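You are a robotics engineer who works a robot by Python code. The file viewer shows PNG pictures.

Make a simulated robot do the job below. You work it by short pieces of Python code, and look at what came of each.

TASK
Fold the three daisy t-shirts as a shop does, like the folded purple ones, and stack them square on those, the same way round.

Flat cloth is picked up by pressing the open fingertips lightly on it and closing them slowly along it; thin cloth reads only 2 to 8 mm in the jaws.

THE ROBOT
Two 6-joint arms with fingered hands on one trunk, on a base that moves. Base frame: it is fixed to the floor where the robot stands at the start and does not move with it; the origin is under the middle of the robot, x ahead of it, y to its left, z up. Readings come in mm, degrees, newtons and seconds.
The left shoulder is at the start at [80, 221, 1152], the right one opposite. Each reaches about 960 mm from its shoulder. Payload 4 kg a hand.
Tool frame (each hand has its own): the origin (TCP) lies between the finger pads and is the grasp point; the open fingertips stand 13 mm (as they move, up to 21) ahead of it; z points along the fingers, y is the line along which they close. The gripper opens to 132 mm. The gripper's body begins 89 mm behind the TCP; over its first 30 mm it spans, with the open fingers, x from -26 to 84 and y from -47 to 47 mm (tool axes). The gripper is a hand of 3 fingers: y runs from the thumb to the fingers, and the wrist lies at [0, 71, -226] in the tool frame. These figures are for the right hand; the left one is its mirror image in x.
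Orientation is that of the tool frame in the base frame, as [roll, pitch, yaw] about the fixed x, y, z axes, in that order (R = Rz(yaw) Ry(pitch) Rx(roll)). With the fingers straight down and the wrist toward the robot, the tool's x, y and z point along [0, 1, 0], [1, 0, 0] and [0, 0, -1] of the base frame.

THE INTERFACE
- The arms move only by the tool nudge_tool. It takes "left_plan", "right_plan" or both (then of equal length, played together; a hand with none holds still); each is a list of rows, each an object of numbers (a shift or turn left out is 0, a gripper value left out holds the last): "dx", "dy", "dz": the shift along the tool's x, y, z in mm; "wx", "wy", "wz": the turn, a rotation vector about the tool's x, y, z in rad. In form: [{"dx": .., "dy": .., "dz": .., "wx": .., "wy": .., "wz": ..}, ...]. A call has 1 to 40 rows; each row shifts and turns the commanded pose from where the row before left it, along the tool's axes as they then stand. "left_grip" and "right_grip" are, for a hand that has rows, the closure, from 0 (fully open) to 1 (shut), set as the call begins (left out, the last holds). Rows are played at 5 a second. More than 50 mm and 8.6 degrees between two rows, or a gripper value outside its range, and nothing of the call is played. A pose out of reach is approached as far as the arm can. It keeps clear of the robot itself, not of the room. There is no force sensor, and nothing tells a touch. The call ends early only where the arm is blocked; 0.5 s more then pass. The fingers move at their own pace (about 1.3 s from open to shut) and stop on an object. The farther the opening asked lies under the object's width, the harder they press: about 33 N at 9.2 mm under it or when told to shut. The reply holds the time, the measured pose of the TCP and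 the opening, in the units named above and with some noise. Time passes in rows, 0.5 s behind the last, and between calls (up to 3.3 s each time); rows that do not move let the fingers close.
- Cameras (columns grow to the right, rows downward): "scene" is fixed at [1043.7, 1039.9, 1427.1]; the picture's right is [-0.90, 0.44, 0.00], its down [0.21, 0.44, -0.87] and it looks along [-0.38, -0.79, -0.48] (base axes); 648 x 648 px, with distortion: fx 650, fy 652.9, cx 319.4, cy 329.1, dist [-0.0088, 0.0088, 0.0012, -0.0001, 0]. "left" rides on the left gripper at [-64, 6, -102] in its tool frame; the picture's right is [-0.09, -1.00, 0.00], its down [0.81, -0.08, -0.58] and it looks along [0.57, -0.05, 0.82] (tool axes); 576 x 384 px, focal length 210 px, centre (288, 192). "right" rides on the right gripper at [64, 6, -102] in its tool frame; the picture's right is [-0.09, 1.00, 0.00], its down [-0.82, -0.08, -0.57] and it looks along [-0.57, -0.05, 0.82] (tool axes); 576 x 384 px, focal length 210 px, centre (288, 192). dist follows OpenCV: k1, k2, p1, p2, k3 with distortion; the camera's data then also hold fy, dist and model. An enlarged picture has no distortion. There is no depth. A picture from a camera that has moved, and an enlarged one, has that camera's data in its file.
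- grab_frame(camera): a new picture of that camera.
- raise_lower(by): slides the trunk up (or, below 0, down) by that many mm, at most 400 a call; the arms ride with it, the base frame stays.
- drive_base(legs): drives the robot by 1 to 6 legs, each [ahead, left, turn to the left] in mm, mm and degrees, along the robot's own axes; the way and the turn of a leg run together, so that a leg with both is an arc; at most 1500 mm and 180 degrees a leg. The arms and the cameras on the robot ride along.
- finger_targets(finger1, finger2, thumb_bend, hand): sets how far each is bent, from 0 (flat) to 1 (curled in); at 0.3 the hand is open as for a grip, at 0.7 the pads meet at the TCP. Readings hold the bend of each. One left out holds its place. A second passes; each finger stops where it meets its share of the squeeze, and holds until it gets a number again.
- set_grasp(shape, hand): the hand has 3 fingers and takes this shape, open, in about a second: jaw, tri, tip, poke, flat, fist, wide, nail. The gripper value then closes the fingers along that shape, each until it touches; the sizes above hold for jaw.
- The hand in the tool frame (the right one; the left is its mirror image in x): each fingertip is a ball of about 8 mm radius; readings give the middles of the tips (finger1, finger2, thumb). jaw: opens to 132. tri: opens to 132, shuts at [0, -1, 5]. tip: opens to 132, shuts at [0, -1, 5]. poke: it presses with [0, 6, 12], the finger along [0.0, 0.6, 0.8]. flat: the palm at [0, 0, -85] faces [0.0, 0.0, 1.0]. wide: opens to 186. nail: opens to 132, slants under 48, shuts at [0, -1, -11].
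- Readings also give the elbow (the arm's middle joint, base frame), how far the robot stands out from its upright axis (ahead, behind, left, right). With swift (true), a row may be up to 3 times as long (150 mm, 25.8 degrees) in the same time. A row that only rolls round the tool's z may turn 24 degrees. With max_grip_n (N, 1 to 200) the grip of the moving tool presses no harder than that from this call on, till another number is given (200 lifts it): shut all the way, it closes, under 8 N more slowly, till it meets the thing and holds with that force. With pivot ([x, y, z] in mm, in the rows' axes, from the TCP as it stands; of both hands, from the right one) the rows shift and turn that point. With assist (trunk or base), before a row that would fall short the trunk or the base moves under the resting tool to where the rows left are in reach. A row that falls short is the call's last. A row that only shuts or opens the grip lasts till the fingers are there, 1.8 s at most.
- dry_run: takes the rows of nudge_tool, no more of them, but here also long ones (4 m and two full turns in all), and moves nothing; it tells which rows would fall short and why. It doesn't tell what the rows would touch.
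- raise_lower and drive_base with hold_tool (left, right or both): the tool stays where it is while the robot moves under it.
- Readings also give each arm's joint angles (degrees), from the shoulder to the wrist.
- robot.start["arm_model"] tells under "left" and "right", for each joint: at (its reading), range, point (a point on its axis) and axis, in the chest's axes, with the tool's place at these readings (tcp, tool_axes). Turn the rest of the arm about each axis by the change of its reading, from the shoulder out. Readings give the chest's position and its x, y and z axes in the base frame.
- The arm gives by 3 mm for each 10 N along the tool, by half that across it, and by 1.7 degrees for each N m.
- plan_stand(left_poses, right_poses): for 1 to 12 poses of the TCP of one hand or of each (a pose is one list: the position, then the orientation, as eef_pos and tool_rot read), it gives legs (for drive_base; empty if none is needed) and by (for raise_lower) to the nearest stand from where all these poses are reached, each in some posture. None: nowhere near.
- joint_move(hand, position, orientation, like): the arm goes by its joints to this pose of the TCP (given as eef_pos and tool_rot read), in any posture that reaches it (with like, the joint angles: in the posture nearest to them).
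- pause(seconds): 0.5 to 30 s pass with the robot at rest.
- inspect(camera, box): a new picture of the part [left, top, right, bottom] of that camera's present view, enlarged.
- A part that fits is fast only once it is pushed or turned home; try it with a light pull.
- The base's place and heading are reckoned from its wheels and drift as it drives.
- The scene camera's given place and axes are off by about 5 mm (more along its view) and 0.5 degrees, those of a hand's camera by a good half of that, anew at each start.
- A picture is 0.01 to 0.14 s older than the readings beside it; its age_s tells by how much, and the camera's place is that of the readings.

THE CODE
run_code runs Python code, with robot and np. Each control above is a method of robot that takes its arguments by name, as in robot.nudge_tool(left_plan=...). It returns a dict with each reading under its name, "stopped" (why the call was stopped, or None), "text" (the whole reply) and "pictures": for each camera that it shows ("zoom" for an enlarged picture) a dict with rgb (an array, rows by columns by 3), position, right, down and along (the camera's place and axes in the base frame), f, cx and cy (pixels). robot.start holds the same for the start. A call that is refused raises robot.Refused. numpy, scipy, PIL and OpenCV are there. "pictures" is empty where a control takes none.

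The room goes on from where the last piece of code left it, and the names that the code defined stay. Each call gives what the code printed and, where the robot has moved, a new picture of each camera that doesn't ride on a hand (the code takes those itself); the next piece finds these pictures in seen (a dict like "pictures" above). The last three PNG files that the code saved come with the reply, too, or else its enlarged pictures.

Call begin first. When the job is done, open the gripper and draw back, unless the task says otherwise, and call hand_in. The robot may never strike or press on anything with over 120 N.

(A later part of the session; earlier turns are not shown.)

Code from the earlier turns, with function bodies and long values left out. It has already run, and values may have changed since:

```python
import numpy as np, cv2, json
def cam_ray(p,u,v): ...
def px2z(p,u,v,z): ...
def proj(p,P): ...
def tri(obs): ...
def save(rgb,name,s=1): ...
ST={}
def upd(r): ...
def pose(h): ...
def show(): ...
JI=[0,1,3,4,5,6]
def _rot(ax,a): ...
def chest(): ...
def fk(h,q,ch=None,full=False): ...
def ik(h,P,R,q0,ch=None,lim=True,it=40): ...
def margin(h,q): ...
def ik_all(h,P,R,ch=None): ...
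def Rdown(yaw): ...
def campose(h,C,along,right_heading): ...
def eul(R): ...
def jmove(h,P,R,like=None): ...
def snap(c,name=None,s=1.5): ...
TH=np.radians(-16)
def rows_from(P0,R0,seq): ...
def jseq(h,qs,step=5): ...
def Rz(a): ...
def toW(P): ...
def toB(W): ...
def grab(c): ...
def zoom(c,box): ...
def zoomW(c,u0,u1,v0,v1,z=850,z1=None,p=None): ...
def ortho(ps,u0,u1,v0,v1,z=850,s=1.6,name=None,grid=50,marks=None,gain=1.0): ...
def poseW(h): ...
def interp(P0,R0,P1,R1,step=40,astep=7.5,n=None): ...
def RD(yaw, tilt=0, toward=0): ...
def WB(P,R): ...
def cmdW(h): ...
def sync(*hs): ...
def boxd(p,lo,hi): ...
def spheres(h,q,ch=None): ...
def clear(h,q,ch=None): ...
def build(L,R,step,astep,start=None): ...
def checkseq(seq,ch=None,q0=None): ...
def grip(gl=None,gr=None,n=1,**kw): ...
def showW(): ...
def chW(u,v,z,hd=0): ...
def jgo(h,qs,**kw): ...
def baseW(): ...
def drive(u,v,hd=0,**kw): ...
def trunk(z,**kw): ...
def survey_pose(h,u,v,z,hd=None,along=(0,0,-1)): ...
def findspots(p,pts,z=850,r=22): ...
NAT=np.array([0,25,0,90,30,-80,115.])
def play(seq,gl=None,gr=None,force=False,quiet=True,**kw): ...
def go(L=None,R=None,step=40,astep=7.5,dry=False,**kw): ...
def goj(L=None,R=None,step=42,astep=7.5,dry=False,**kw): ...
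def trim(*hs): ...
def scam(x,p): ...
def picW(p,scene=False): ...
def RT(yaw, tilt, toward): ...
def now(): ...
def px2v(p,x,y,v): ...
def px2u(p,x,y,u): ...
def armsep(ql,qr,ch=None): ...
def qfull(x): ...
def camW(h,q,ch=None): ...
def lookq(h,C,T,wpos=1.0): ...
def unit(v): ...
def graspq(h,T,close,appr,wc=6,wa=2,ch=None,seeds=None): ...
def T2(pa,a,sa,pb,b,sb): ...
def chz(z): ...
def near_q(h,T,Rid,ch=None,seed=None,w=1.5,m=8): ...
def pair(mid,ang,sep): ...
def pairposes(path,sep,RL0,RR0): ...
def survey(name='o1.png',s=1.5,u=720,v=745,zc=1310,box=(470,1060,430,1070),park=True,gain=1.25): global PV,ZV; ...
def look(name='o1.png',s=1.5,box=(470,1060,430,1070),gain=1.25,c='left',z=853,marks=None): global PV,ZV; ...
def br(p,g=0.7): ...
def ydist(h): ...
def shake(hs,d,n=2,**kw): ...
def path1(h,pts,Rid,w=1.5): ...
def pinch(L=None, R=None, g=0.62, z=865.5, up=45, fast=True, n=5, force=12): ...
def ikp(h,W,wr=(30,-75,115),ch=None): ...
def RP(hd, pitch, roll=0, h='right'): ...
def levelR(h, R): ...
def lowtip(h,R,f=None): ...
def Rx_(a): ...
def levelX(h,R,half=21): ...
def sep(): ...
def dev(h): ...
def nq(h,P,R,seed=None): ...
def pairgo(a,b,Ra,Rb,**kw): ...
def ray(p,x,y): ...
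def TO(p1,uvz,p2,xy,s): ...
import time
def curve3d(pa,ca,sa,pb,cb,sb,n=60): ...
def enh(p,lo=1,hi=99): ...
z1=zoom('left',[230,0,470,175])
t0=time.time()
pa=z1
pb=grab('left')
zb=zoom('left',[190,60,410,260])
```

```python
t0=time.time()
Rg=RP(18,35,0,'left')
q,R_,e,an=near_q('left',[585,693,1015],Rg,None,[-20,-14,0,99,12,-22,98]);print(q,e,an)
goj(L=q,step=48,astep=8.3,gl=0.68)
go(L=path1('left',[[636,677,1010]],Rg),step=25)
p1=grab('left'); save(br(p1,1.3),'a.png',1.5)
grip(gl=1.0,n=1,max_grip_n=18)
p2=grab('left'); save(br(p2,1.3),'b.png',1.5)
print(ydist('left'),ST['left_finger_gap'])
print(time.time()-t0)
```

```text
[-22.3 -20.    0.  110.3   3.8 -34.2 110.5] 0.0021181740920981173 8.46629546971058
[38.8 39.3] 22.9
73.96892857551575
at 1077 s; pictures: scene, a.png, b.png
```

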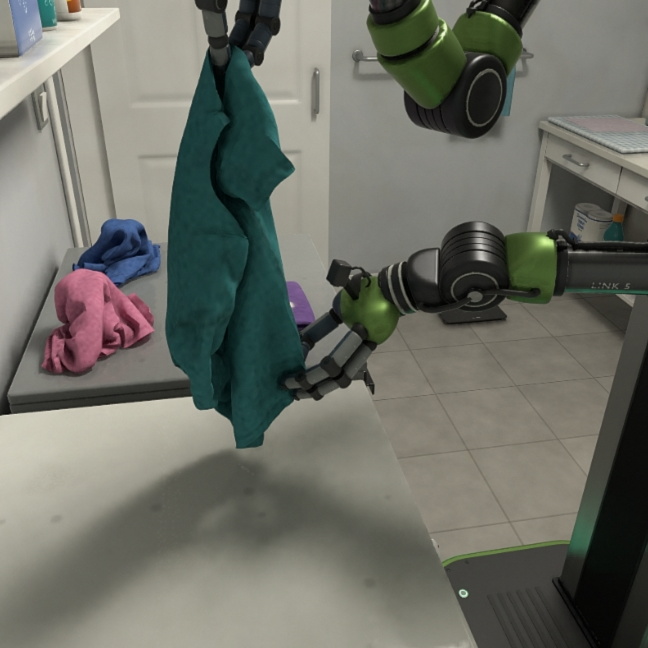

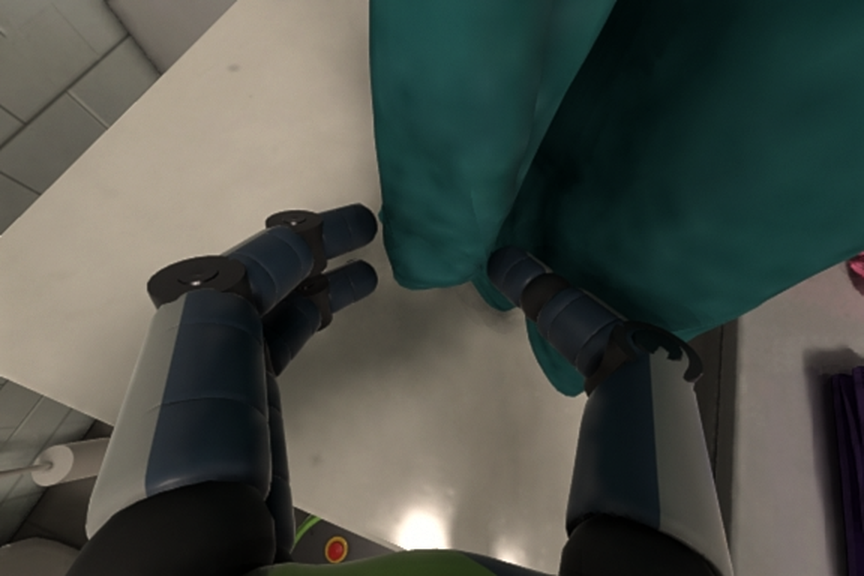

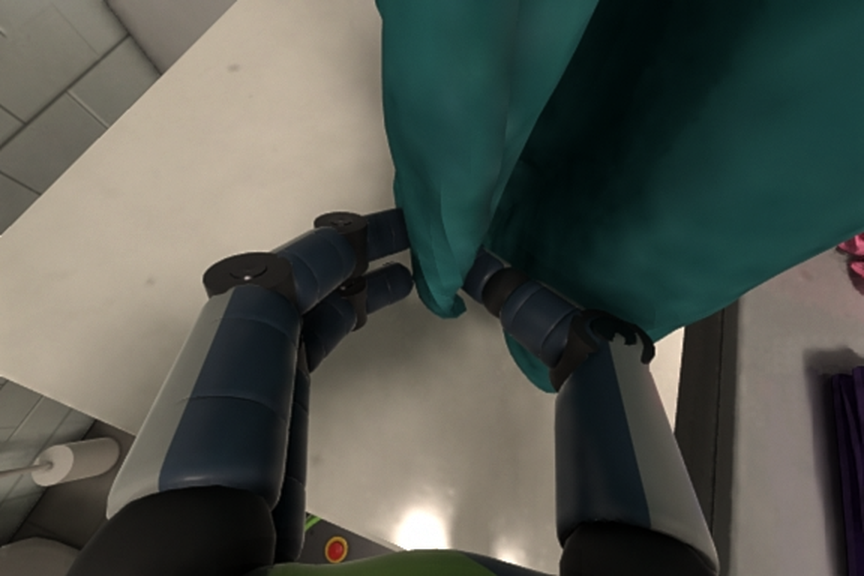

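```python
t0=time.time()
grip(gl=1.0,n=2,max_grip_n=18)
p2=grab('left'); save(br(p2,1.3),'b.png',1.5)
print(ydist('left'),ST['left_finger_gap'],ydist('right'))
print(time.time()-t0)
```

```text
[11.6 11.4] 0.0 [11.6  9.8]
17.788129568099976
at 1079 s; pictures: scene, b.png
```

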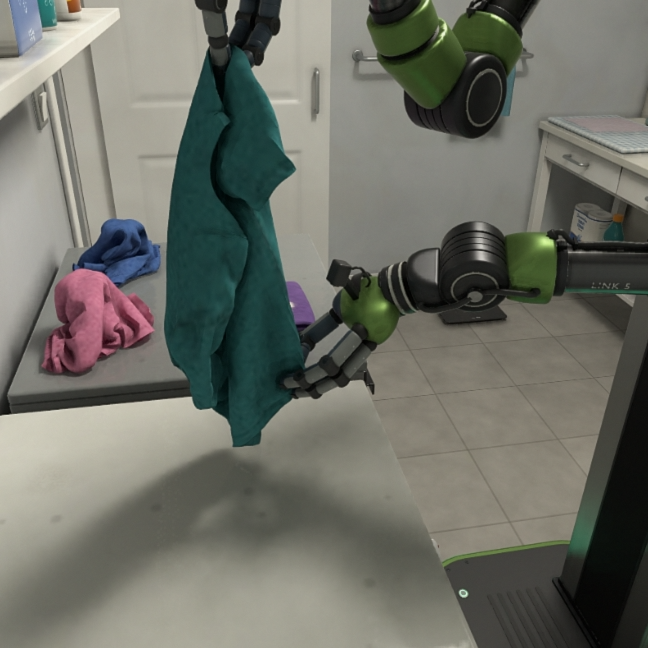

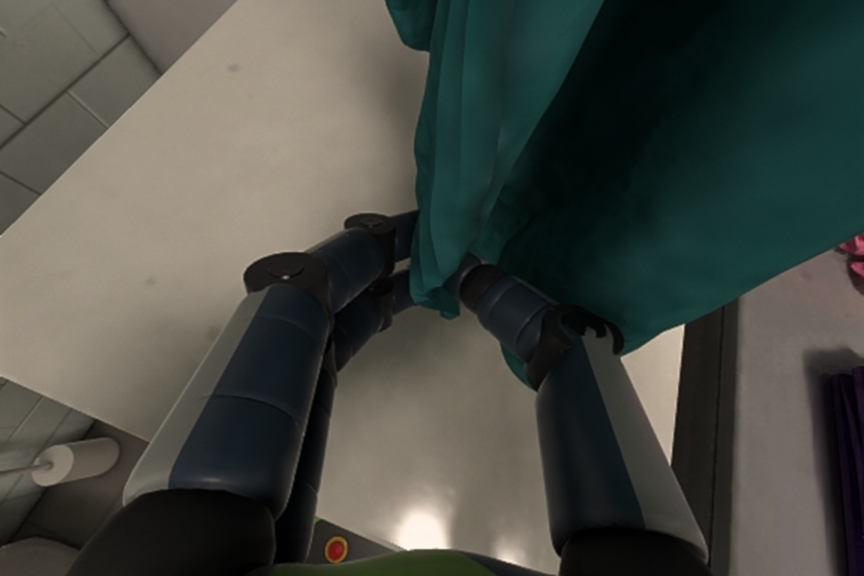

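```python
def CH(z,du=0,dv=0):
    cp,cR=chest();return (np.array([cp[0],cp[1],z])+Rz(TH)@np.array([du,dv,0]),cR)
def tq(h,P,R,z=None,seed=None):
    ch=CH(z) if z else None
    q,R_,e,an=near_q(h,P,R,ch,seed if seed is not None else NAT)
    return '%s e%.0f a%.0f %s'%(np.round(q[JI]).astype(int),e,an,clear(h,q,ch))
for z in(1480,1400):
  for nm,h,v,Rs in(('L','left',862,[RD(50,45,-40),RD(45,30,-45),RD(65,45,-25)]),('R','right',520,[RD(-130,40,140),RD(-130,20,30),RD(-115,45,155),RD(-150,30,120)])):
    for i,R_ in enumerate(Rs):
      print(z,nm,i,[tq(h,P,R_,z) for P in([520,v,1260],[850,v,900],[795,v,875])])
```

```text
1480 L 0 ["[  54   -5  139  104 -107   75] e0 a43 (303, 'tip/shelf')", "[ 19  47  18  50 -77   4] e0 a15 (63, 'thumb/tops')", "[ 22  44  18  50 -86  -1] e0 a7 (43, 'thumb/tops')"]
1480 L 1 ["[  53   -1  139  103 -107   88] e0 a57 (302, 'tip/shelf')", "[ 16  50  18  38 -78  12] e0 a18 (66, 'thumb/tops')", "[ 19  47  18  38 -87   9] e0 a8 (49, 'thumb/tops')"]
1480 L 2 ["[  53   -3  139  104 -107   81] e0 a34 (302, 'tip/shelf')", "[ 20  46  18  57 -76  10] e0 a4 (69, 'thumb/tops')", "[ 22  34  37  56 -85  13] e0 a2 (44, 'fing/tops')"]
1480 R 0 ["[   1   16  131   80 -100  164] e0 a41 (203, 'cam/shelf')", "[ -6  49  18  63 -37 114] e0 a35 (70, 'fing/tops')", "[ -5  47  18  61 -46 117] e0 a25 (49, 'fing/tops')"]
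1480 R 1 ["[  -5   18  139   63 -107  164] e0 a28 (221, 'cam/shelf')", "[ -9  35  43  53 -38 105] e0 a0 (67, 'fing/tops')", "[-10  24  57  50 -39 110] e0 a0 (42, 'fing/tops')"]
1480 R 2 ["[   0   22  121   88 -107  164] e0 a37 (172, 'wrist/shelf')", "[ -7  49  18  61 -40 105] e0 a47 (72, 'fing/tops')", "[ -6  48  18  58 -50 108] e0 a37 (50, 'fing/tops')"]
1480 R 3 ["[  4   7 139  73 -89 164] e0 a46 (228, 'cam/shelf')", "[ -7  49  18  57 -32 130] e0 a17 (73, 'fing/tops')", "[ -5  47  18  56 -42 132] e0 a6 (51, 'fing/tops')"]
1400 L 0 ["[  52   12  139  114 -107   97] e0 a37 (224, 'elbow/tops')", "[ 21  52  20  51 -95   8] e0 a3 (69, 'fing/tops')", "[  23   38   43   52 -103   13] e0 a1 (43, 'fing/tops')"]
1400 L 1 ["[  51   15  139  113 -107  106] e0 a50 (218, 'elbow/tops')", "[ 17  57  18  40 -95  15] e0 a7 (75, 'thumb/tops')", "[  20   46   35   40 -107   18] e0 a1 (53, 'fing/tops')"]
1400 L 2 ["[  52   14  139  114 -107  103] e0 a30 (220, 'elbow/tops')", "[ 21  38  47  56 -91  26] e0 a1 (68, 'fing/tops')", "[ 23  28  60  56 -95  28] e0 a1 (43, 'fing/tops')"]
1400 R 0 ["[  5  22 132  93 -94 164] e0 a54 (176, 'elbow/tops')", "[ -4  56  18  57 -53 126] e0 a23 (72, 'fing/tops')", "[ -4  53  18  57 -62 127] e0 a13 (48, 'fing/tops')"]
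1400 R 1 ["[  -1   29  139   79 -107  164] e0 a40 (181, 'elbow/tops')", "[ -9  32  62  42 -49 122] e0 a0 (67, 'fing/tops')", "[-10  22  74  40 -50 124] e0 a0 (42, 'fing/tops')"]
1400 R 2 ["[   2   30  122  100 -104  164] e0 a51 (169, 'wrist/shelf')", "[ -5  57  18  56 -57 117] e0 a35 (73, 'fing/tops')", "[ -5  54  18  55 -65 118] e0 a25 (49, 'fing/tops')"]
1400 R 3 ["[  7  14 139  87 -83 164] e0 a60 (187, 'elbow/tops')", "[ -5  56  18  50 -50 141] e0 a5 (76, 'fing/tops')", "[ -4  43  39  46 -60 150] e0 a0 (52, 'fing/tops')"]
at 1079 s; pictures: none, as the robot has not moved
```

```python
t0=time.time()
def qpair(Pl,Rl,Pr,Rr,ch=None,sl=None,sr=None,pr=True):
    ql,A,e1,a1=near_q('left',Pl,Rl,ch,sl);qr,B,e2,a2=near_q('right',Pr,Rr,ch,sr)
    if pr: print('L',np.round(ql[JI]),round(e1),round(a1),clear('left',ql,ch),'R',np.round(qr[JI]),round(e2),round(a2),clear('right',qr,ch),armsep(ql,qr) if ch is None else '')
    return ql,qr,A,B
RLs=RD(62,42,-28);RRs=RD(-135,25,60)
ql,qr,A,B=qpair([660,858,1290],RLs,[660,520,1290],RRs,sl=NAT)
# check separation of TCPs along the joint path
qa=np.array(ST['left_joint angles'],float);qb=np.array(ST['right_joint angles'],float)
for t in np.linspace(0,1,7):
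    a=toW(fk('left',qa+(ql-qa)*t)[0]);b=toW(fk('right',qb+(qr-qb)*t)[0]);print(np.round(a),np.round(b),round(np.linalg.norm(a-b)),armsep(qa+(ql-qa)*t,qb+(qr-qb)*t))
```

```text
L [  31.   10.  124.   71. -107.   67.] 0 20 (159, 'tip/shelf') R [ -8.  17. 123.  37. -84. 162.] 0 0 (120, 'cam/shelf') (267, 'thumb/thumb')
[ 636.  674. 1013.] [ 688.  648. 1353.] 345 (129, 'wrist/elbow')
[ 665.  702. 1040.] [ 688.  625. 1339.] 310 (158, 'cam/tip')
[ 688.  729. 1078.] [ 686.  602. 1326.] 279 (138, 'hand/tip')
[ 701.  759. 1127.] [ 682.  580. 1315.] 260 (136, 'hand/tip')
[ 703.  790. 1182.] [ 677.  559. 1305.] 263 (167, 'thumb/tip')
[ 689.  824. 1238.] [ 669.  539. 1297.] 292 (212, 'thumb/tip')
[ 660.  858. 1290.] [ 660.  520. 1290.] 338 (267, 'thumb/thumb')
at 1079 s; pictures: none, as the robot has not moved
```

```python
t0=time.time()
goj(L=ql,R=qr,step=48,astep=8.3)
print(dev('left'),dev('right'),ydist('left'),ydist('right'))
p1=grab('right'); save(br(p1,1.2),'a.png',1.5)
p2=grab('left'); save(br(p2,1.2),'b.png',1.5)
print(time.time()-t0)
```

```text
[-0.2 -0.6 -1. ] [1.1 1.7 0.9] [11.6 11.4] [11.6  9.4]
49.11920642852783
at 1083 s; pictures: scene, a.png, b.png
```

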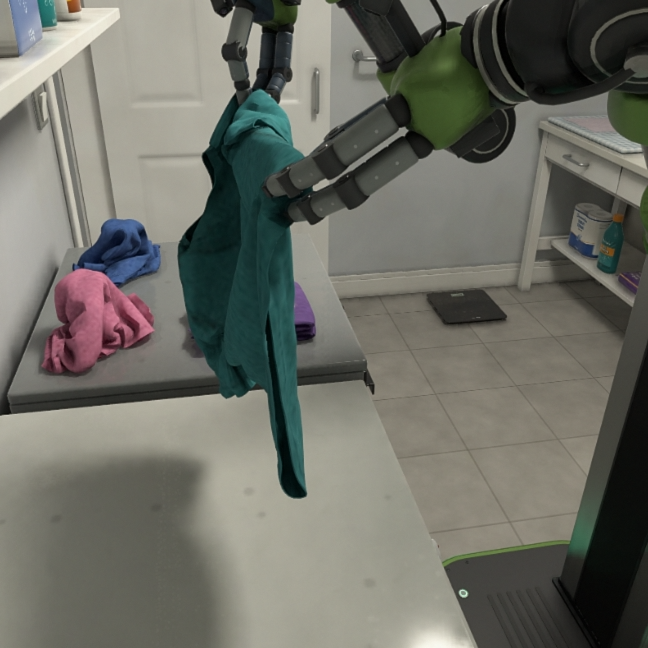

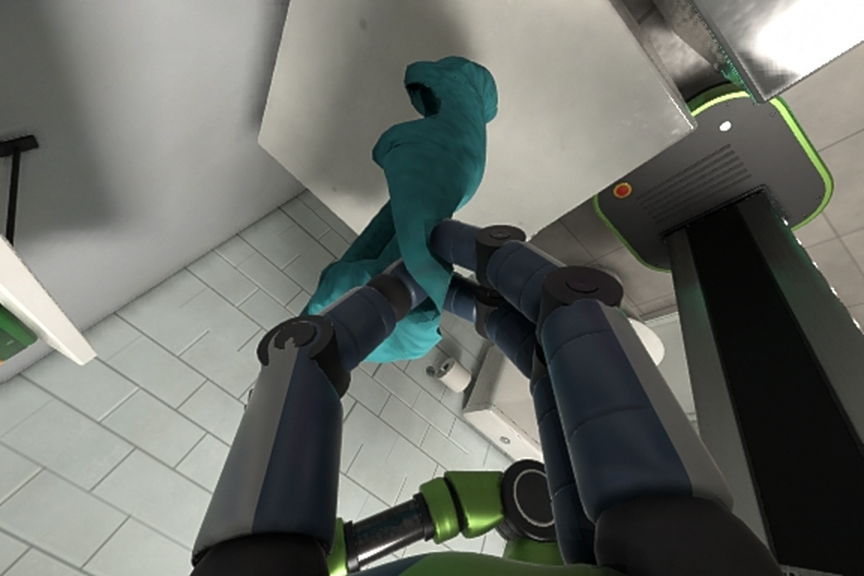

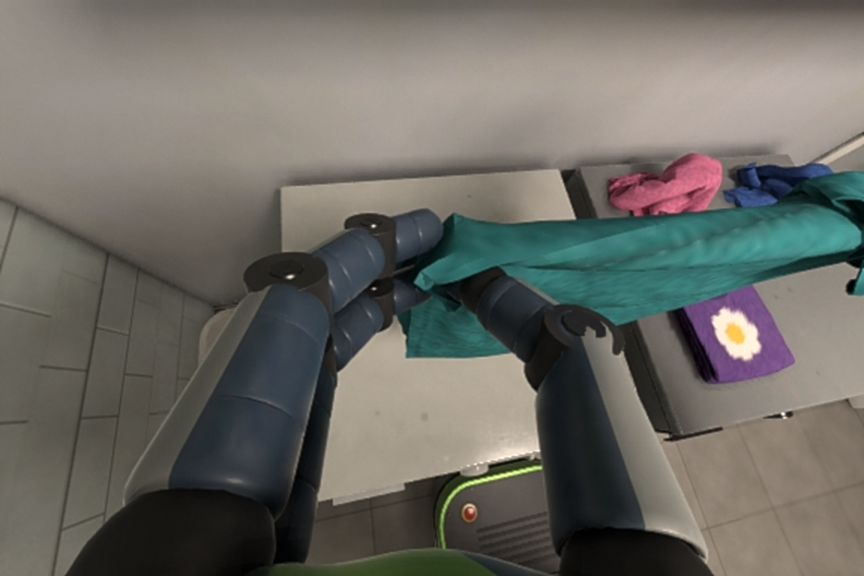

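```python
for z in(1420,):
  for nm,h,v,Rs in(('L','left',860,[RD(62,42,-28),RD(55,50,-20)]),('R','right',518,[RD(-165,25,20),RD(-165,40,20),RD(-160,30,60),RD(-175,35,0)])):
    for i,R_ in enumerate(Rs):
      print(z,nm,i,[tq(h,P,R_,z) for P in([640,v,1255],[830,v,1060],[706,v,1060],[850,v,900],[795,v,875])])
zs=zoom('scene',[130,60,400,520]); save(br(zs,1.4),'a.png',1.5)
```

```text
1420 L 0 ["[  35   20  130   87 -107   87] e0 a25 (187, 'tip/shelf')", "[  21   36   75   59 -107   48] e0 a3 (76, 'wrist/shelf')", "[  27   14  108   63 -107   55] e0 a13 (185, 'cam/shelf')", "[ 20  43  36  54 -91  22] e0 a1 (70, 'fing/tops')", "[ 22  31  53  54 -95  25] e0 a1 (45, 'fing/tops')"]
1420 L 1 ["[  34   15  135   79 -107   70] e0 a24 (188, 'tip/shelf')", "[  20   32   80   54 -106   37] e0 a1 (94, 'wrist/shelf')", "[  26   11  110   58 -107   41] e0 a8 (201, 'cam/shelf')", "[ 20  35  49  51 -87  15] e0 a1 (58, 'thumb/tops')", "[ 22  25  61  51 -91  15] e0 a1 (33, 'thumb/tops')"]
1420 R 0 ["[ -28   28  135   -9 -100  164] e0 a22 (162, 'thumb/shelf')", "[-12  26  92  17 -52 164] e0 a11 (102, 'flange/shelf')", "[-14   8 117  17 -58 164] e0 a16 (179, 'hand/shelf')", "[-12  26  66  18 -27 164] e0 a5 (59, 'fing/tops')", "[-13  16  76  18 -27 164] e0 a6 (34, 'fing/tops')"]
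1420 R 1 ["[-27  24 139  -6 -92 164] e0 a24 (169, 'thumb/shelf')", "[-12  18  96  20 -34 164] e0 a7 (130, 'hand/shelf')", "[-14   0 118  20 -37 164] e0 a10 (198, 'fing/tops')", "[-12  21  68  36 -15 147] e0 a5 (46, 'fing/tops')", "[-13  12  76  33 -15 150] e0 a6 (22, 'fing/tops')"]
1420 R 2 ["[-10  21 139  32 -85 164] e0 a33 (171, 'cam/shelf')", "[ -6  29  86  36 -56 164] e0 a6 (84, 'wrist/shelf')", "[ -6  10 112  38 -61 164] e0 a11 (169, 'hand/shelf')", "[ -6  30  59  46 -35 148] e0 a1 (60, 'fing/tops')", "[ -7  20  70  44 -35 151] e0 a1 (35, 'fing/tops')"]
1420 R 3 ["[-33  23 137 -20 -90 164] e0 a24 (169, 'thumb/shelf')", "[-14  19  96  12 -38 164] e0 a19 (126, 'hand/shelf')", "[-17   2 119  12 -41 164] e0 a23 (202, 'fing/tops')", "[-14  21  69  16 -15 164] e0 a14 (48, 'fing/tops')", "[-15  12  77  16 -15 164] e0 a15 (24, 'fing/tops')"]
at 1084 s; pictures: a.png
```

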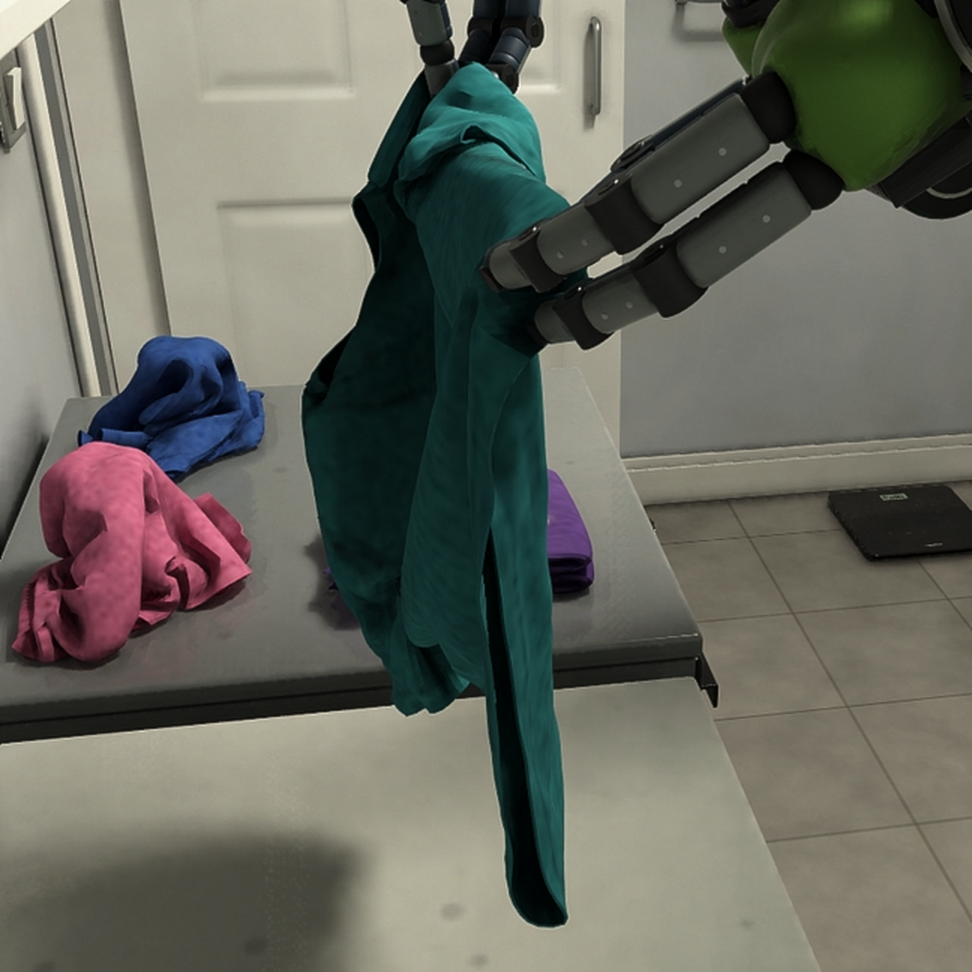

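```python
t0=time.time()
drive(-35,557)
trunk(1470,hold_tool='both')
showW()
RLs=RD(58,48,-22);RRs=RD(-160,30,30)
def two(pts,vl,vr,Rl,Rr,**kw):
    sl=path1('left',[[u,vl,z] for u,z in pts],Rl);sr=path1('right',[[u,vr,z] for u,z in pts],Rr)
    return go(L=sl,R=sr,**kw)
two([(515,1262),(570,1215),(640,1145),(700,1085)],860,518,RLs,RRs,step=40,astep=8)
print(dev('left'),dev('right'),ydist('left'),ydist('right'))
p2=grab('left'); save(br(p2,1.2),'b.png',1.5)
print(time.time()-t0)
```

```text
base [-36.3 558.7   0.2]
left [ 530.   857.3 1290.7] cmd [ 530.   857.3 1290.7] yaw 77 z [ 79. -20. -58.] gap 0.0 q [  31.   22.  129.   77. -112.   85.]
right [ 530.7  521.  1292. ] cmd [ 530.7  521.  1292. ] yaw -136 z [ 22.  36. -91.] gap 0.3 q [ -8.  30. 127.  37. -98. 171.]
t 1088.5 base [-36.4 558.7] 0.2 chest z 1471.0
[ 1.1 -1.4 -1.1] [-0.1  2.  -1.4] [11.6 11.1] [11.6  9.4]
90.10126781463623
at 1093 s; pictures: scene, b.png
```

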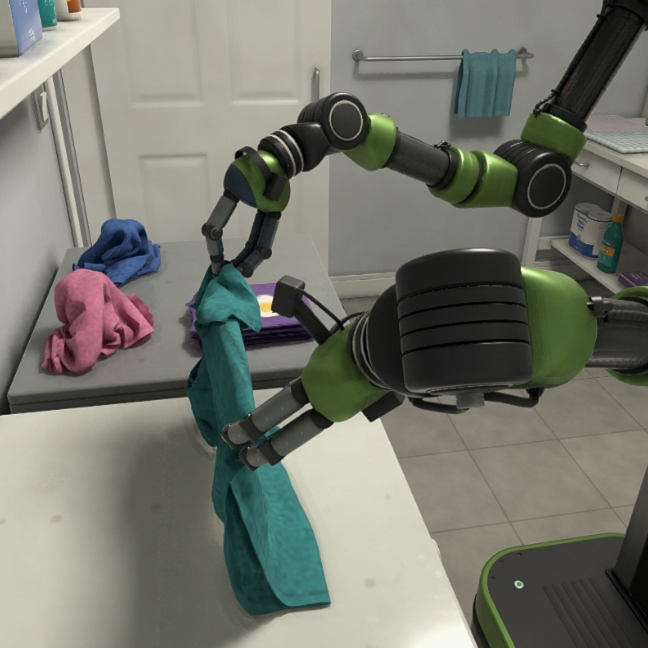

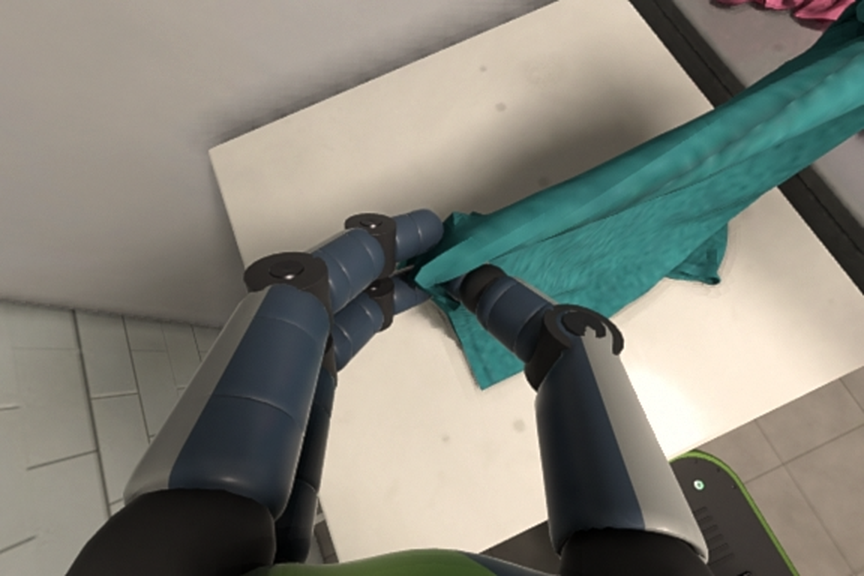

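```python
t0=time.time()
drive(98,557,hold_tool='both')
trunk(1400,hold_tool='both')
showW()
two([(760,1020),(815,960),(858,915)],862,517,RLs,RD(-160,28,35),step=35,astep=8)
print(dev('left'),dev('right'),ydist('left'),ydist('right'))
p1=grab('right'); save(br(p1,1.2),'a.png',1.5)
p2=grab('left'); save(br(p2,1.2),'b.png',1.5)
ps=grab('scene'); zs=zoomW('scene',480,950,450,900,850,950,ps); save(br(zs,1.3),'c.png',1.5)
print(time.time()-t0)
```

```text
base [ 98.8 557.    0. ]
left [ 701.7  858.3 1083.8] cmd [ 701.7  858.3 1083.8] yaw 62 z [ 69. -27. -67.] gap 0.0 q [  27.   15.  106.   60. -115.   45.]
right [ 700.5  520.  1084.4] cmd [ 700.5  520.  1084.4] yaw -158 z [ 44.  28. -86.] gap 0.3 q [-15.   5. 118.  14. -54. 172.]
t 1097.8 base [ 98.7 557. ] 0.0 chest z 1457.7
[ 1.8  3.1 -1.1] [ 0.1 -1.  -2.1] [11.6 11.1] [11.6  9.4]
79.11622977256775
at 1101 s; pictures: scene, a.png, b.png, c.png
```

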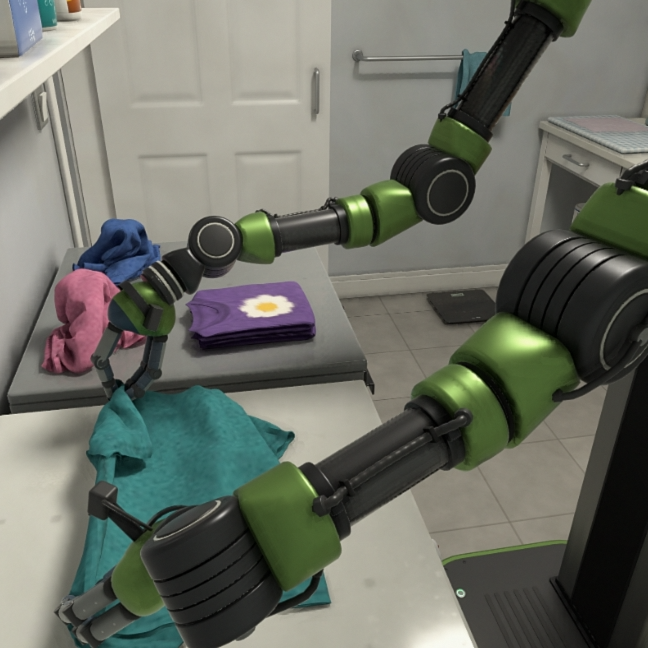

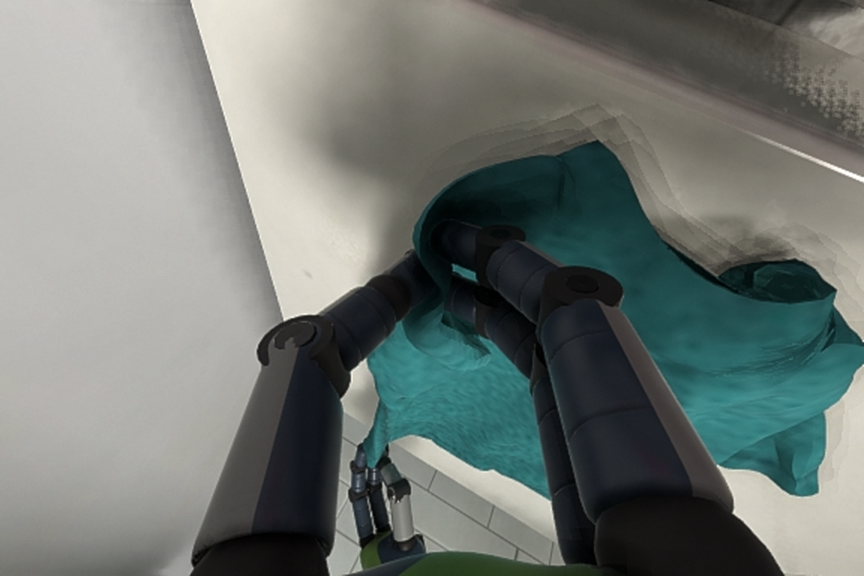

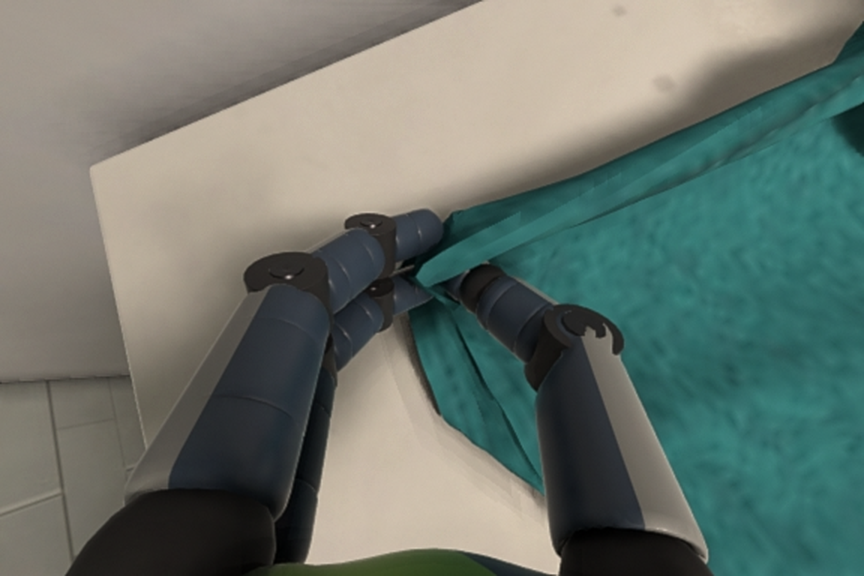

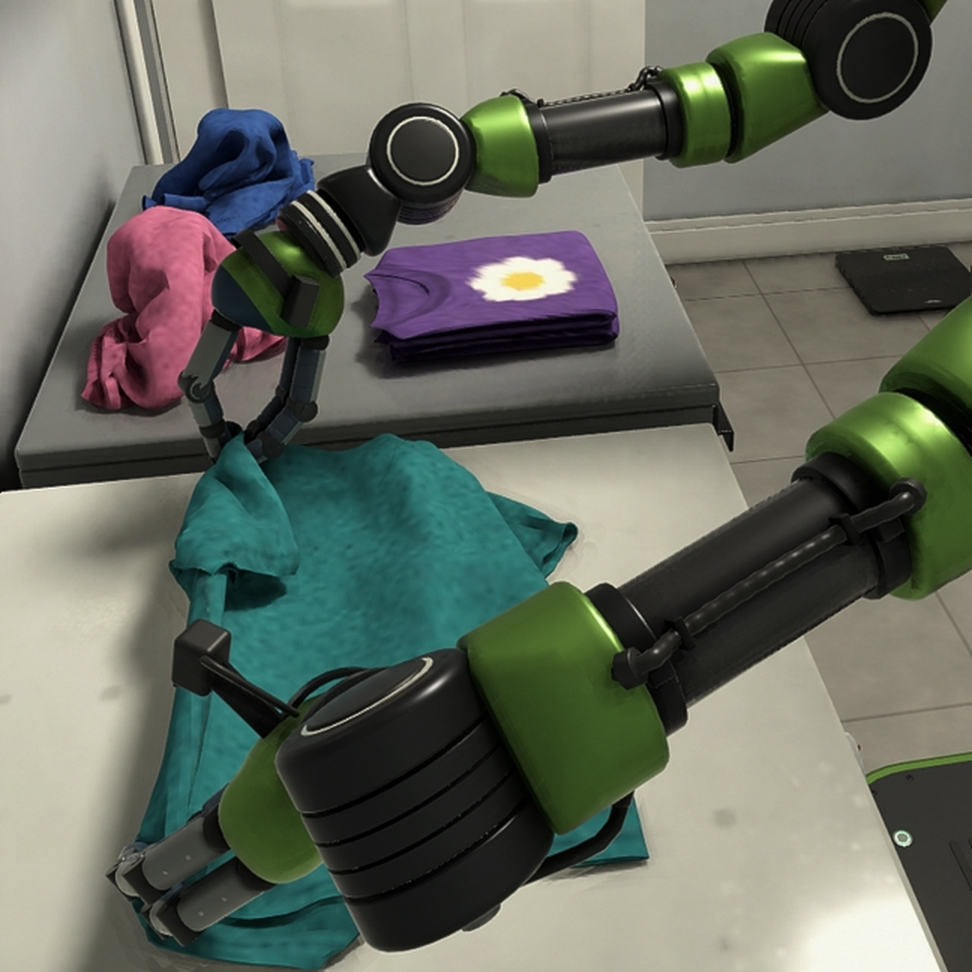

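```python
print('hem2',px2z(zs,648/1.5,858/1.5,853),'cuff2',px2z(zs,577/1.5,527/1.5,856),'hem mid',px2z(zs,325/1.5,967/1.5,853))
print('tip1',px2z(p1,598/1.5,141/1.5,856),'tip2',px2z(p1,832/1.5,290/1.5,870),'cuff2',px2z(p1,815/1.5,494/1.5,856))
print('hem',px2z(p2,440/1.5,415/1.5,853),px2z(p2,410/1.5,330/1.5,860))
ortho([zs],480,960,420,960,856,1.6,'a.png',gain=1.3);showW()
```

```text
hem2 [626.6 853.7 853. ] cuff2 [623.7 575.4 856. ] hem mid [792.5 886.9 853. ]
tip1 [828.  473.4 856. ] tip2 [738.4 481.8 870. ] cuff2 [609.3 599.2 856. ]
hem [804.1 889.7 853. ] [850.8 886.2 860. ]
left [859.8 865.1 913.9] cmd [858. 862. 915.] yaw 62 z [ 69. -26. -68.] gap 0.0 q [ 20.  39.  39.  53. -85.  12.]
right [858.1 516.  912.9] cmd [858. 517. 915.] yaw -161 z [ 37.  29. -88.] gap 0.3 q [-10.  26.  61.  37. -25. 147.]
t 1100.1 base [ 98.7 557. ] 0.0 chest z 1457.9
at 1101 s; pictures: a.png
```

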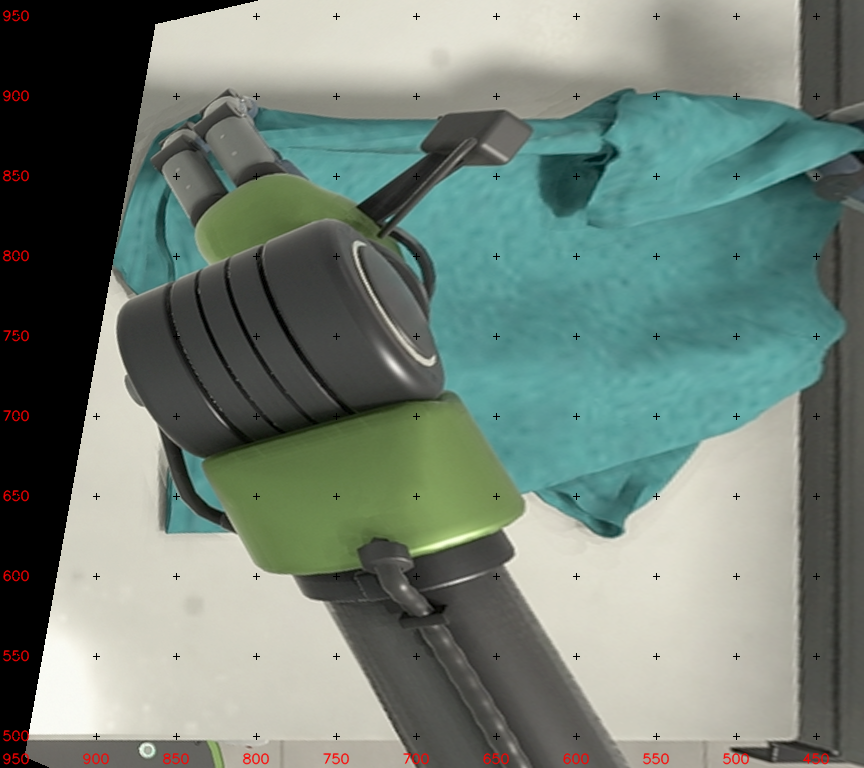

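```python
t0=time.time()
RL2=RD(50,40,-30);RR2=RD(-165,25,40)
sl=path1('left',[[840,864,905],[815,864,880]],RL2);sr=path1('right',[[850,515,900],[830,514,880]],RR2)
go(L=sl,R=sr,step=15,astep=6)
p1=grab('right'); save(br(p1,1.2),'a.png',1.2)
grip(gl=0.68,gr=0.68,n=4)
sl=path1('left',[[806,875,895],[790,900,960]],RL2);sr=path1('right',[[815,500,895],[800,480,960]],RR2)
go(L=sl,R=sr,step=30,astep=8)
survey(u=720,v=690,box=(480,1000,400,980),s=1.7)
print(time.time()-t0)
```

```text
53.91841745376587
at 1111 s; pictures: scene, a.png, o1.png
```

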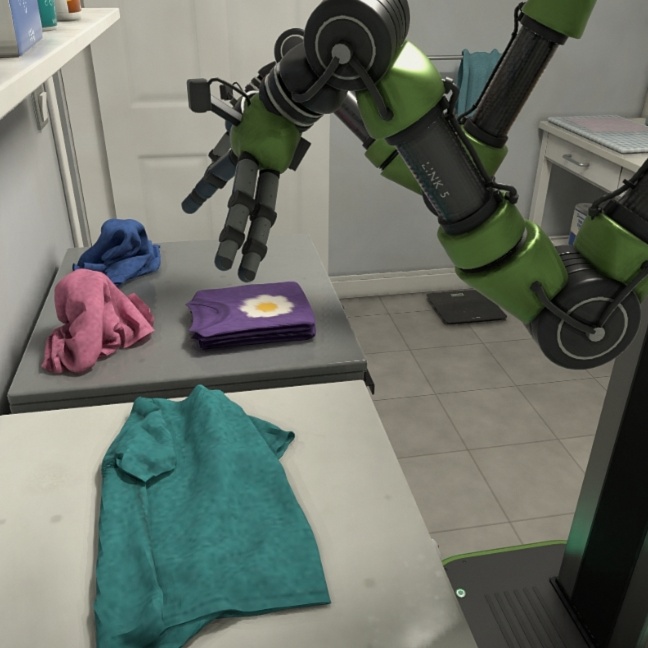

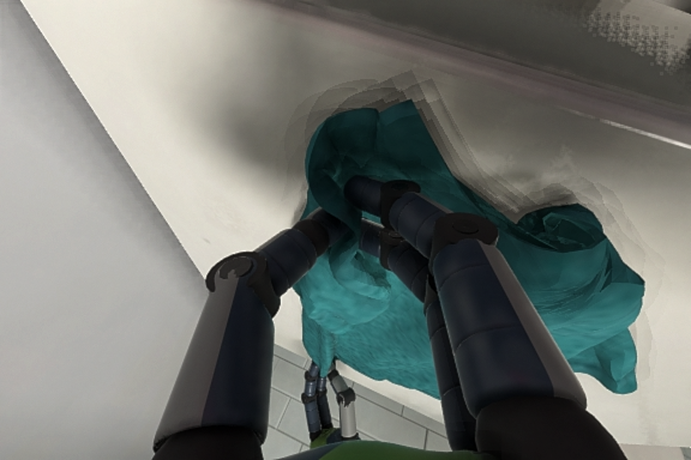

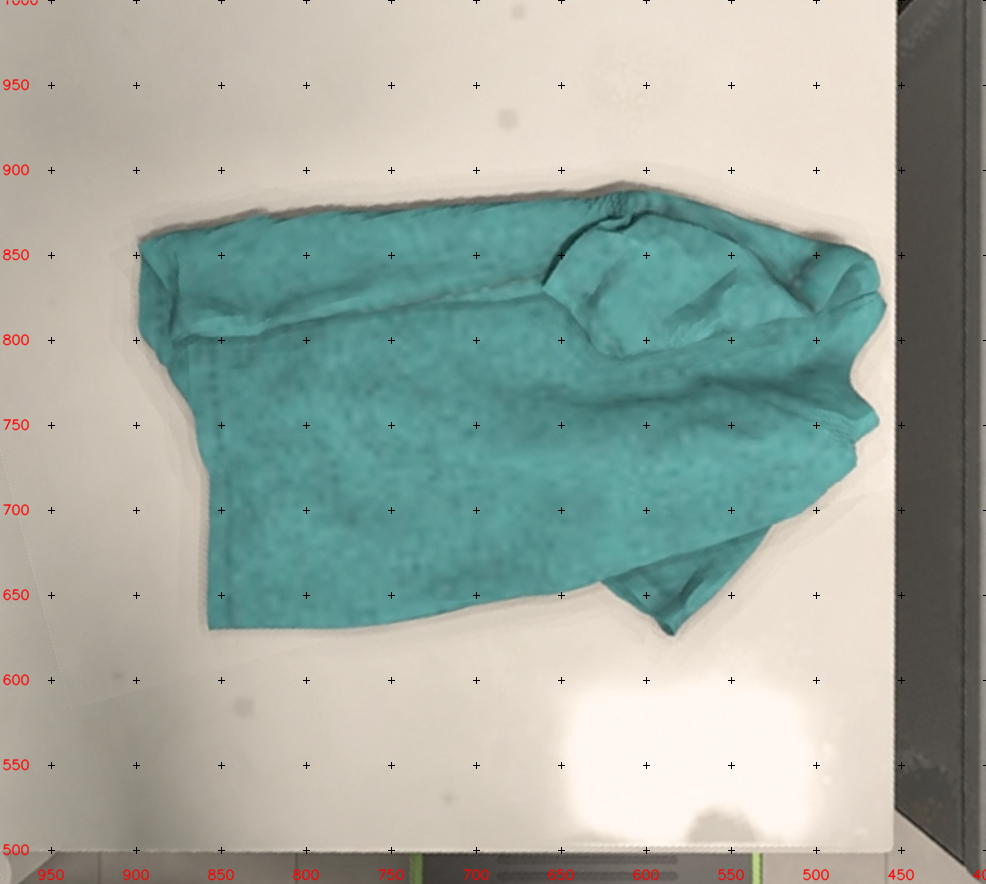

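```python
t0=time.time()
upd(robot.set_grasp(shape='jaw',hand='left'))
Rr,dr=levelX('right',RT(-60,32,30),25)
print(dr)
for RLp in(RD(160,12,-80),RD(150,25,-70),RD(140,20,-60)):
  for z in(1400,):
    ch=CH(z)
    ql,qr,A,B=qpair([810,575,870],RLp,[656,562,868],Rr,ch,NAT,NAT)
```

```text
14.435720539111038
L [-12.  32.  61.  23. -49. 164.] 0 5 (48, 'fing/tops') R [-20.   4.  98.  35. -79.  72.] 0 1 (39, 'thumb/tops') 
L [ -9.  27.  64.  44. -44. 145.] 0 0 (35, 'fing/tops') R [-20.   4.  98.  35. -79.  72.] 0 1 (39, 'thumb/tops') 
L [-10.  27.  65.  43. -47. 135.] 0 0 (37, 'fing/tops') R [-20.   4.  98.  35. -79.  72.] 0 1 (39, 'thumb/tops') 
at 1112 s; pictures: scene
```

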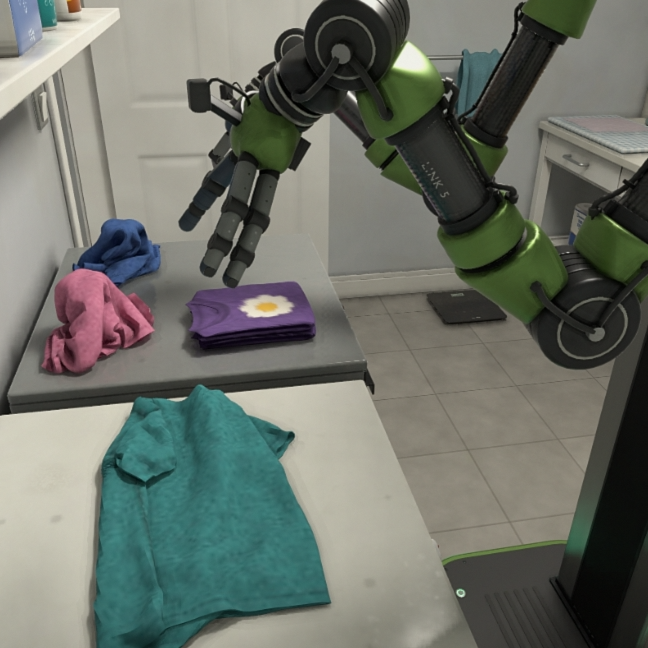

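```python
def cands(h,Ps,yaws,tilts,half,ch=None,sides=(1,-1)):
    out=[]
    for yaw in yaws:
        for tl in tilts:
            for sg in (sides if tl else (1,)):
                R0=RD(yaw,tl,yaw+90*sg) if tl else RD(yaw)
                R_,d=levelX(h,R0,half) if tl else (R0,12.5)
                qs=[];q=NAT;ok=True
                for P in Ps:
                    q,Ra,e,an=near_q(h,P,R_,ch,q)
                    if e>1 or an>2.5 or clear(h,q,ch)[0]<12: ok=False;break
                    qs.append(q)
                if ok: out.append(dict(yaw=yaw,tl=tl*sg,R=R_,d=d,qs=qs))
    return out
def bestpair(cl,cr,ch=None,n=6,w=1.0):
    res=[]
    for a in cl:
        for b in cr:
            s=min(armsep(x,y,ch) for x,y in zip(a['qs'],b['qs']))
            res.append((min(s[0],45)-w*(abs(a['tl'])+abs(b['tl']))*.5,s,a,b))
    res.sort(key=lambda r:-r[0])
    for r in res[:n]: print(r[1],'L',r[2]['yaw'],r[2]['tl'],np.round(r[2]['qs'][0][JI]),'R',r[3]['yaw'],r[3]['tl'],np.round(r[3]['qs'][0][JI]))
    return res
t0=time.time()
ch=CH(1400)
cl=cands('left',[[812,575,870]]*2,[90,120,150,170],[0,15,30],37,ch)
cr=cands('right',[[656,562,868],[575,595,890]],[-45,-60,-80],[15,30,42],25,ch)
res=bestpair(cl,cr,ch);print(len(cl),len(cr),time.time()-t0)
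```

```text
(46, 'hand/cam') L 90 0 [-12.  52.  28.  41. -74.  92.] R -45 15 [ -18.   18.   85.   38. -104.   68.]
(40, 'hand/cam') L 90 0 [-12.  52.  28.  41. -74.  92.] R -60 15 [-19.  15.  89.  37. -95.  81.]
(74, 'hand/cam') L 90 0 [-12.  52.  28.  41. -74.  92.] R -45 30 [-16.   8.  94.  40. -91.  59.]
(71, 'hand/cam') L 90 0 [-12.  52.  28.  41. -74.  92.] R -60 30 [-20.   6.  97.  35. -81.  73.]
(56, 'elbow/wrist') L 90 0 [-12.  52.  28.  41. -74.  92.] R -80 30 [-25.   4.  99.  24. -69.  96.]
(45, 'fore/cam') L 150 15 [-11.  44.  41.  29. -56. 155.] R -45 15 [ -18.   18.   85.   38. -104.   68.]
8 10 8.456214666366577
at 1112 s; pictures: none, as the robot has not moved
```

```python
t0=time.time()
trunk(1400)
a=res[3][2];b=res[3][3];Rl=a['R'];Rr=b['R'];print(b['d'])
goj(L=([812,575,930],Rl),R=([656,562,915],Rr),gl=0.5,gr=0.72,step=48,astep=8.3)
go(L=[([812,575,867],Rl)],R=[([656,562,851+b['d']+1.5],Rr)],step=20)
print(dev('left'),dev('right'))
grip(gr=1.0,n=6,max_grip_n=18)
print(ydist('right'))
go(R=[([635,565,890],Rr),([600,580,892],Rr)],step=15)
print(dev('left'),dev('right'),ydist('right'))
p1=grab('right'); save(br(p1,1.2),'a.png',1.5)
p2=grab('left'); save(br(p2,1.2),'b.png',1.5)
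print(time.time()-t0)
```

```text
14.270282250702556
[1.4 0.5 2.7] [-1.3  0.9  2.6]
[ 9.7 15.4]
[1.8 0.2 2.8] [-1.   0.1  1.7] [4.5 3.6]
107.36475324630737
at 1125 s; pictures: scene, a.png, b.png
```

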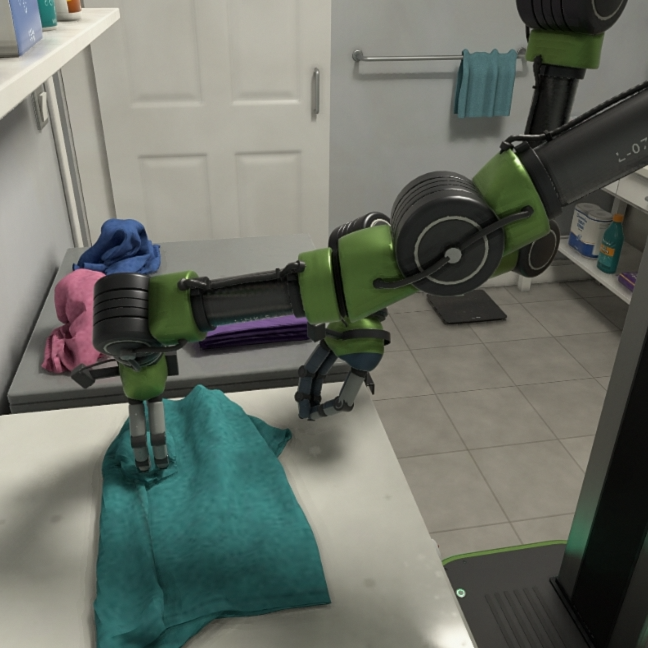

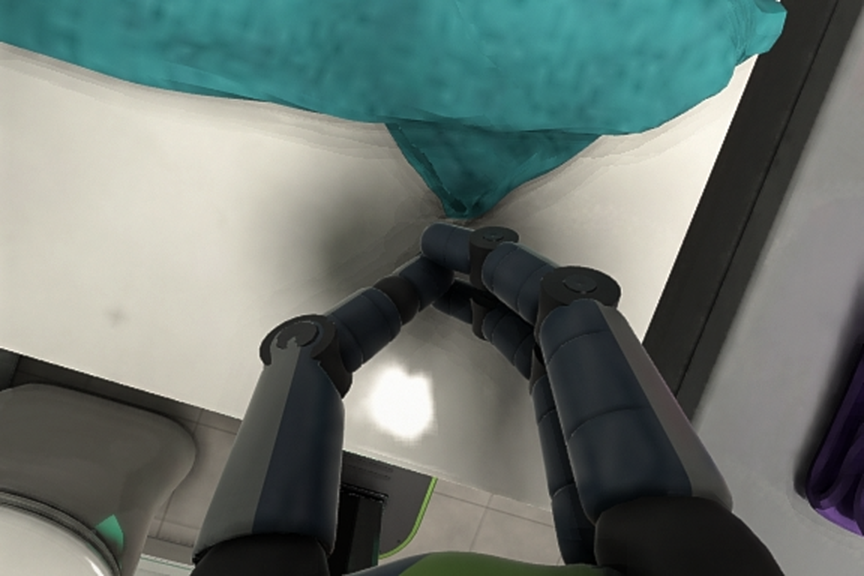

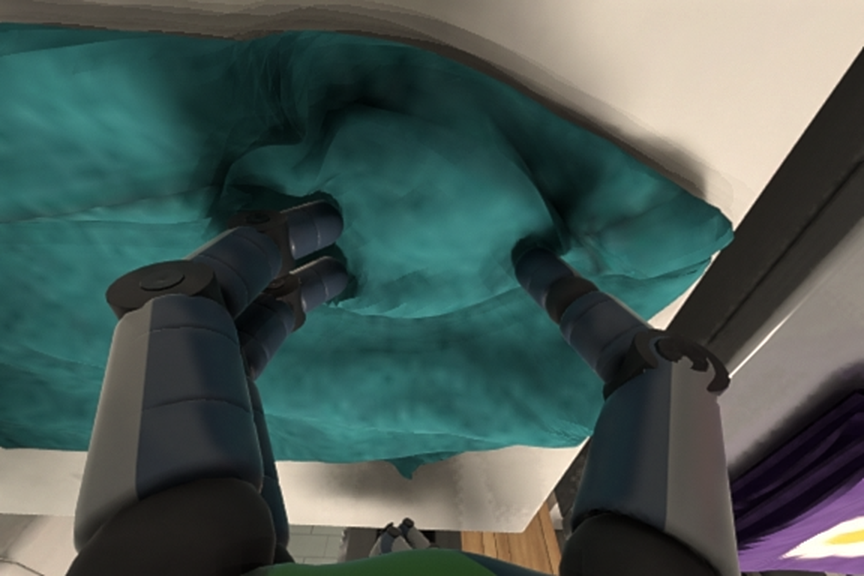

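```python
for xy in[(465,220),(388,125),(600,135),(490,130),(530,180),(425,175)]: print(px2z(p1,xy[0]/1.5,xy[1]/1.5,854))
ortho([p1],560,760,480,680,854,4,'a.png',grid=20,gain=1.3)
cr=cands('right',[[650,578,866],[575,595,890]],[-70,-85,-100],[0,8,15],28,None)
ql=ST['left_joint angles']
for c in cr: print(c['yaw'],c['tl'],round(c['d'],1),[armsep(ql,q) for q in c['qs']])
```

```text
[631.3 570.4 854. ]
[659.6 621.8 854. ]
[697.7 520.4 854. ]
[677.2 574.7 854. ]
[662.5 546.4 854. ]
[644.4 596.9 854. ]
-70 0 12.5 [(14, 'hand/cam'), (32, 'fore/wrist')]
-70 8 12.7 [(29, 'hand/cam'), (45, 'fore/wrist')]
-70 -8 12.7 [(5, 'fore/wrist'), (4, 'fore/wrist')]
-70 15 13.3 [(43, 'hand/cam'), (53, 'fore/wrist')]
-85 0 12.5 [(10, 'hand/cam'), (42, 'fore/wrist')]
-85 8 12.7 [(25, 'hand/cam'), (42, 'fore/wrist')]
-85 -8 12.7 [(-1, 'hand/cam'), (18, 'fore/wrist')]
-85 15 13.3 [(39, 'hand/cam'), (46, 'fore/wrist')]
-85 -15 13.3 [(-6, 'hand/cam'), (6, 'fore/wrist')]
-100 0 12.5 [(13, 'hand/cam'), (48, 'fore/flange')]
-100 8 12.7 [(25, 'hand/cam'), (37, 'fore/wrist')]
-100 -8 12.7 [(0, 'hand/cam'), (30, 'fore/wrist')]
-100 15 13.3 [(38, 'fore/wrist'), (36, 'fore/wrist')]
-100 -15 13.3 [(-6, 'hand/cam'), (22, 'fore/wrist')]
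at 1125 s; pictures: a.png
```

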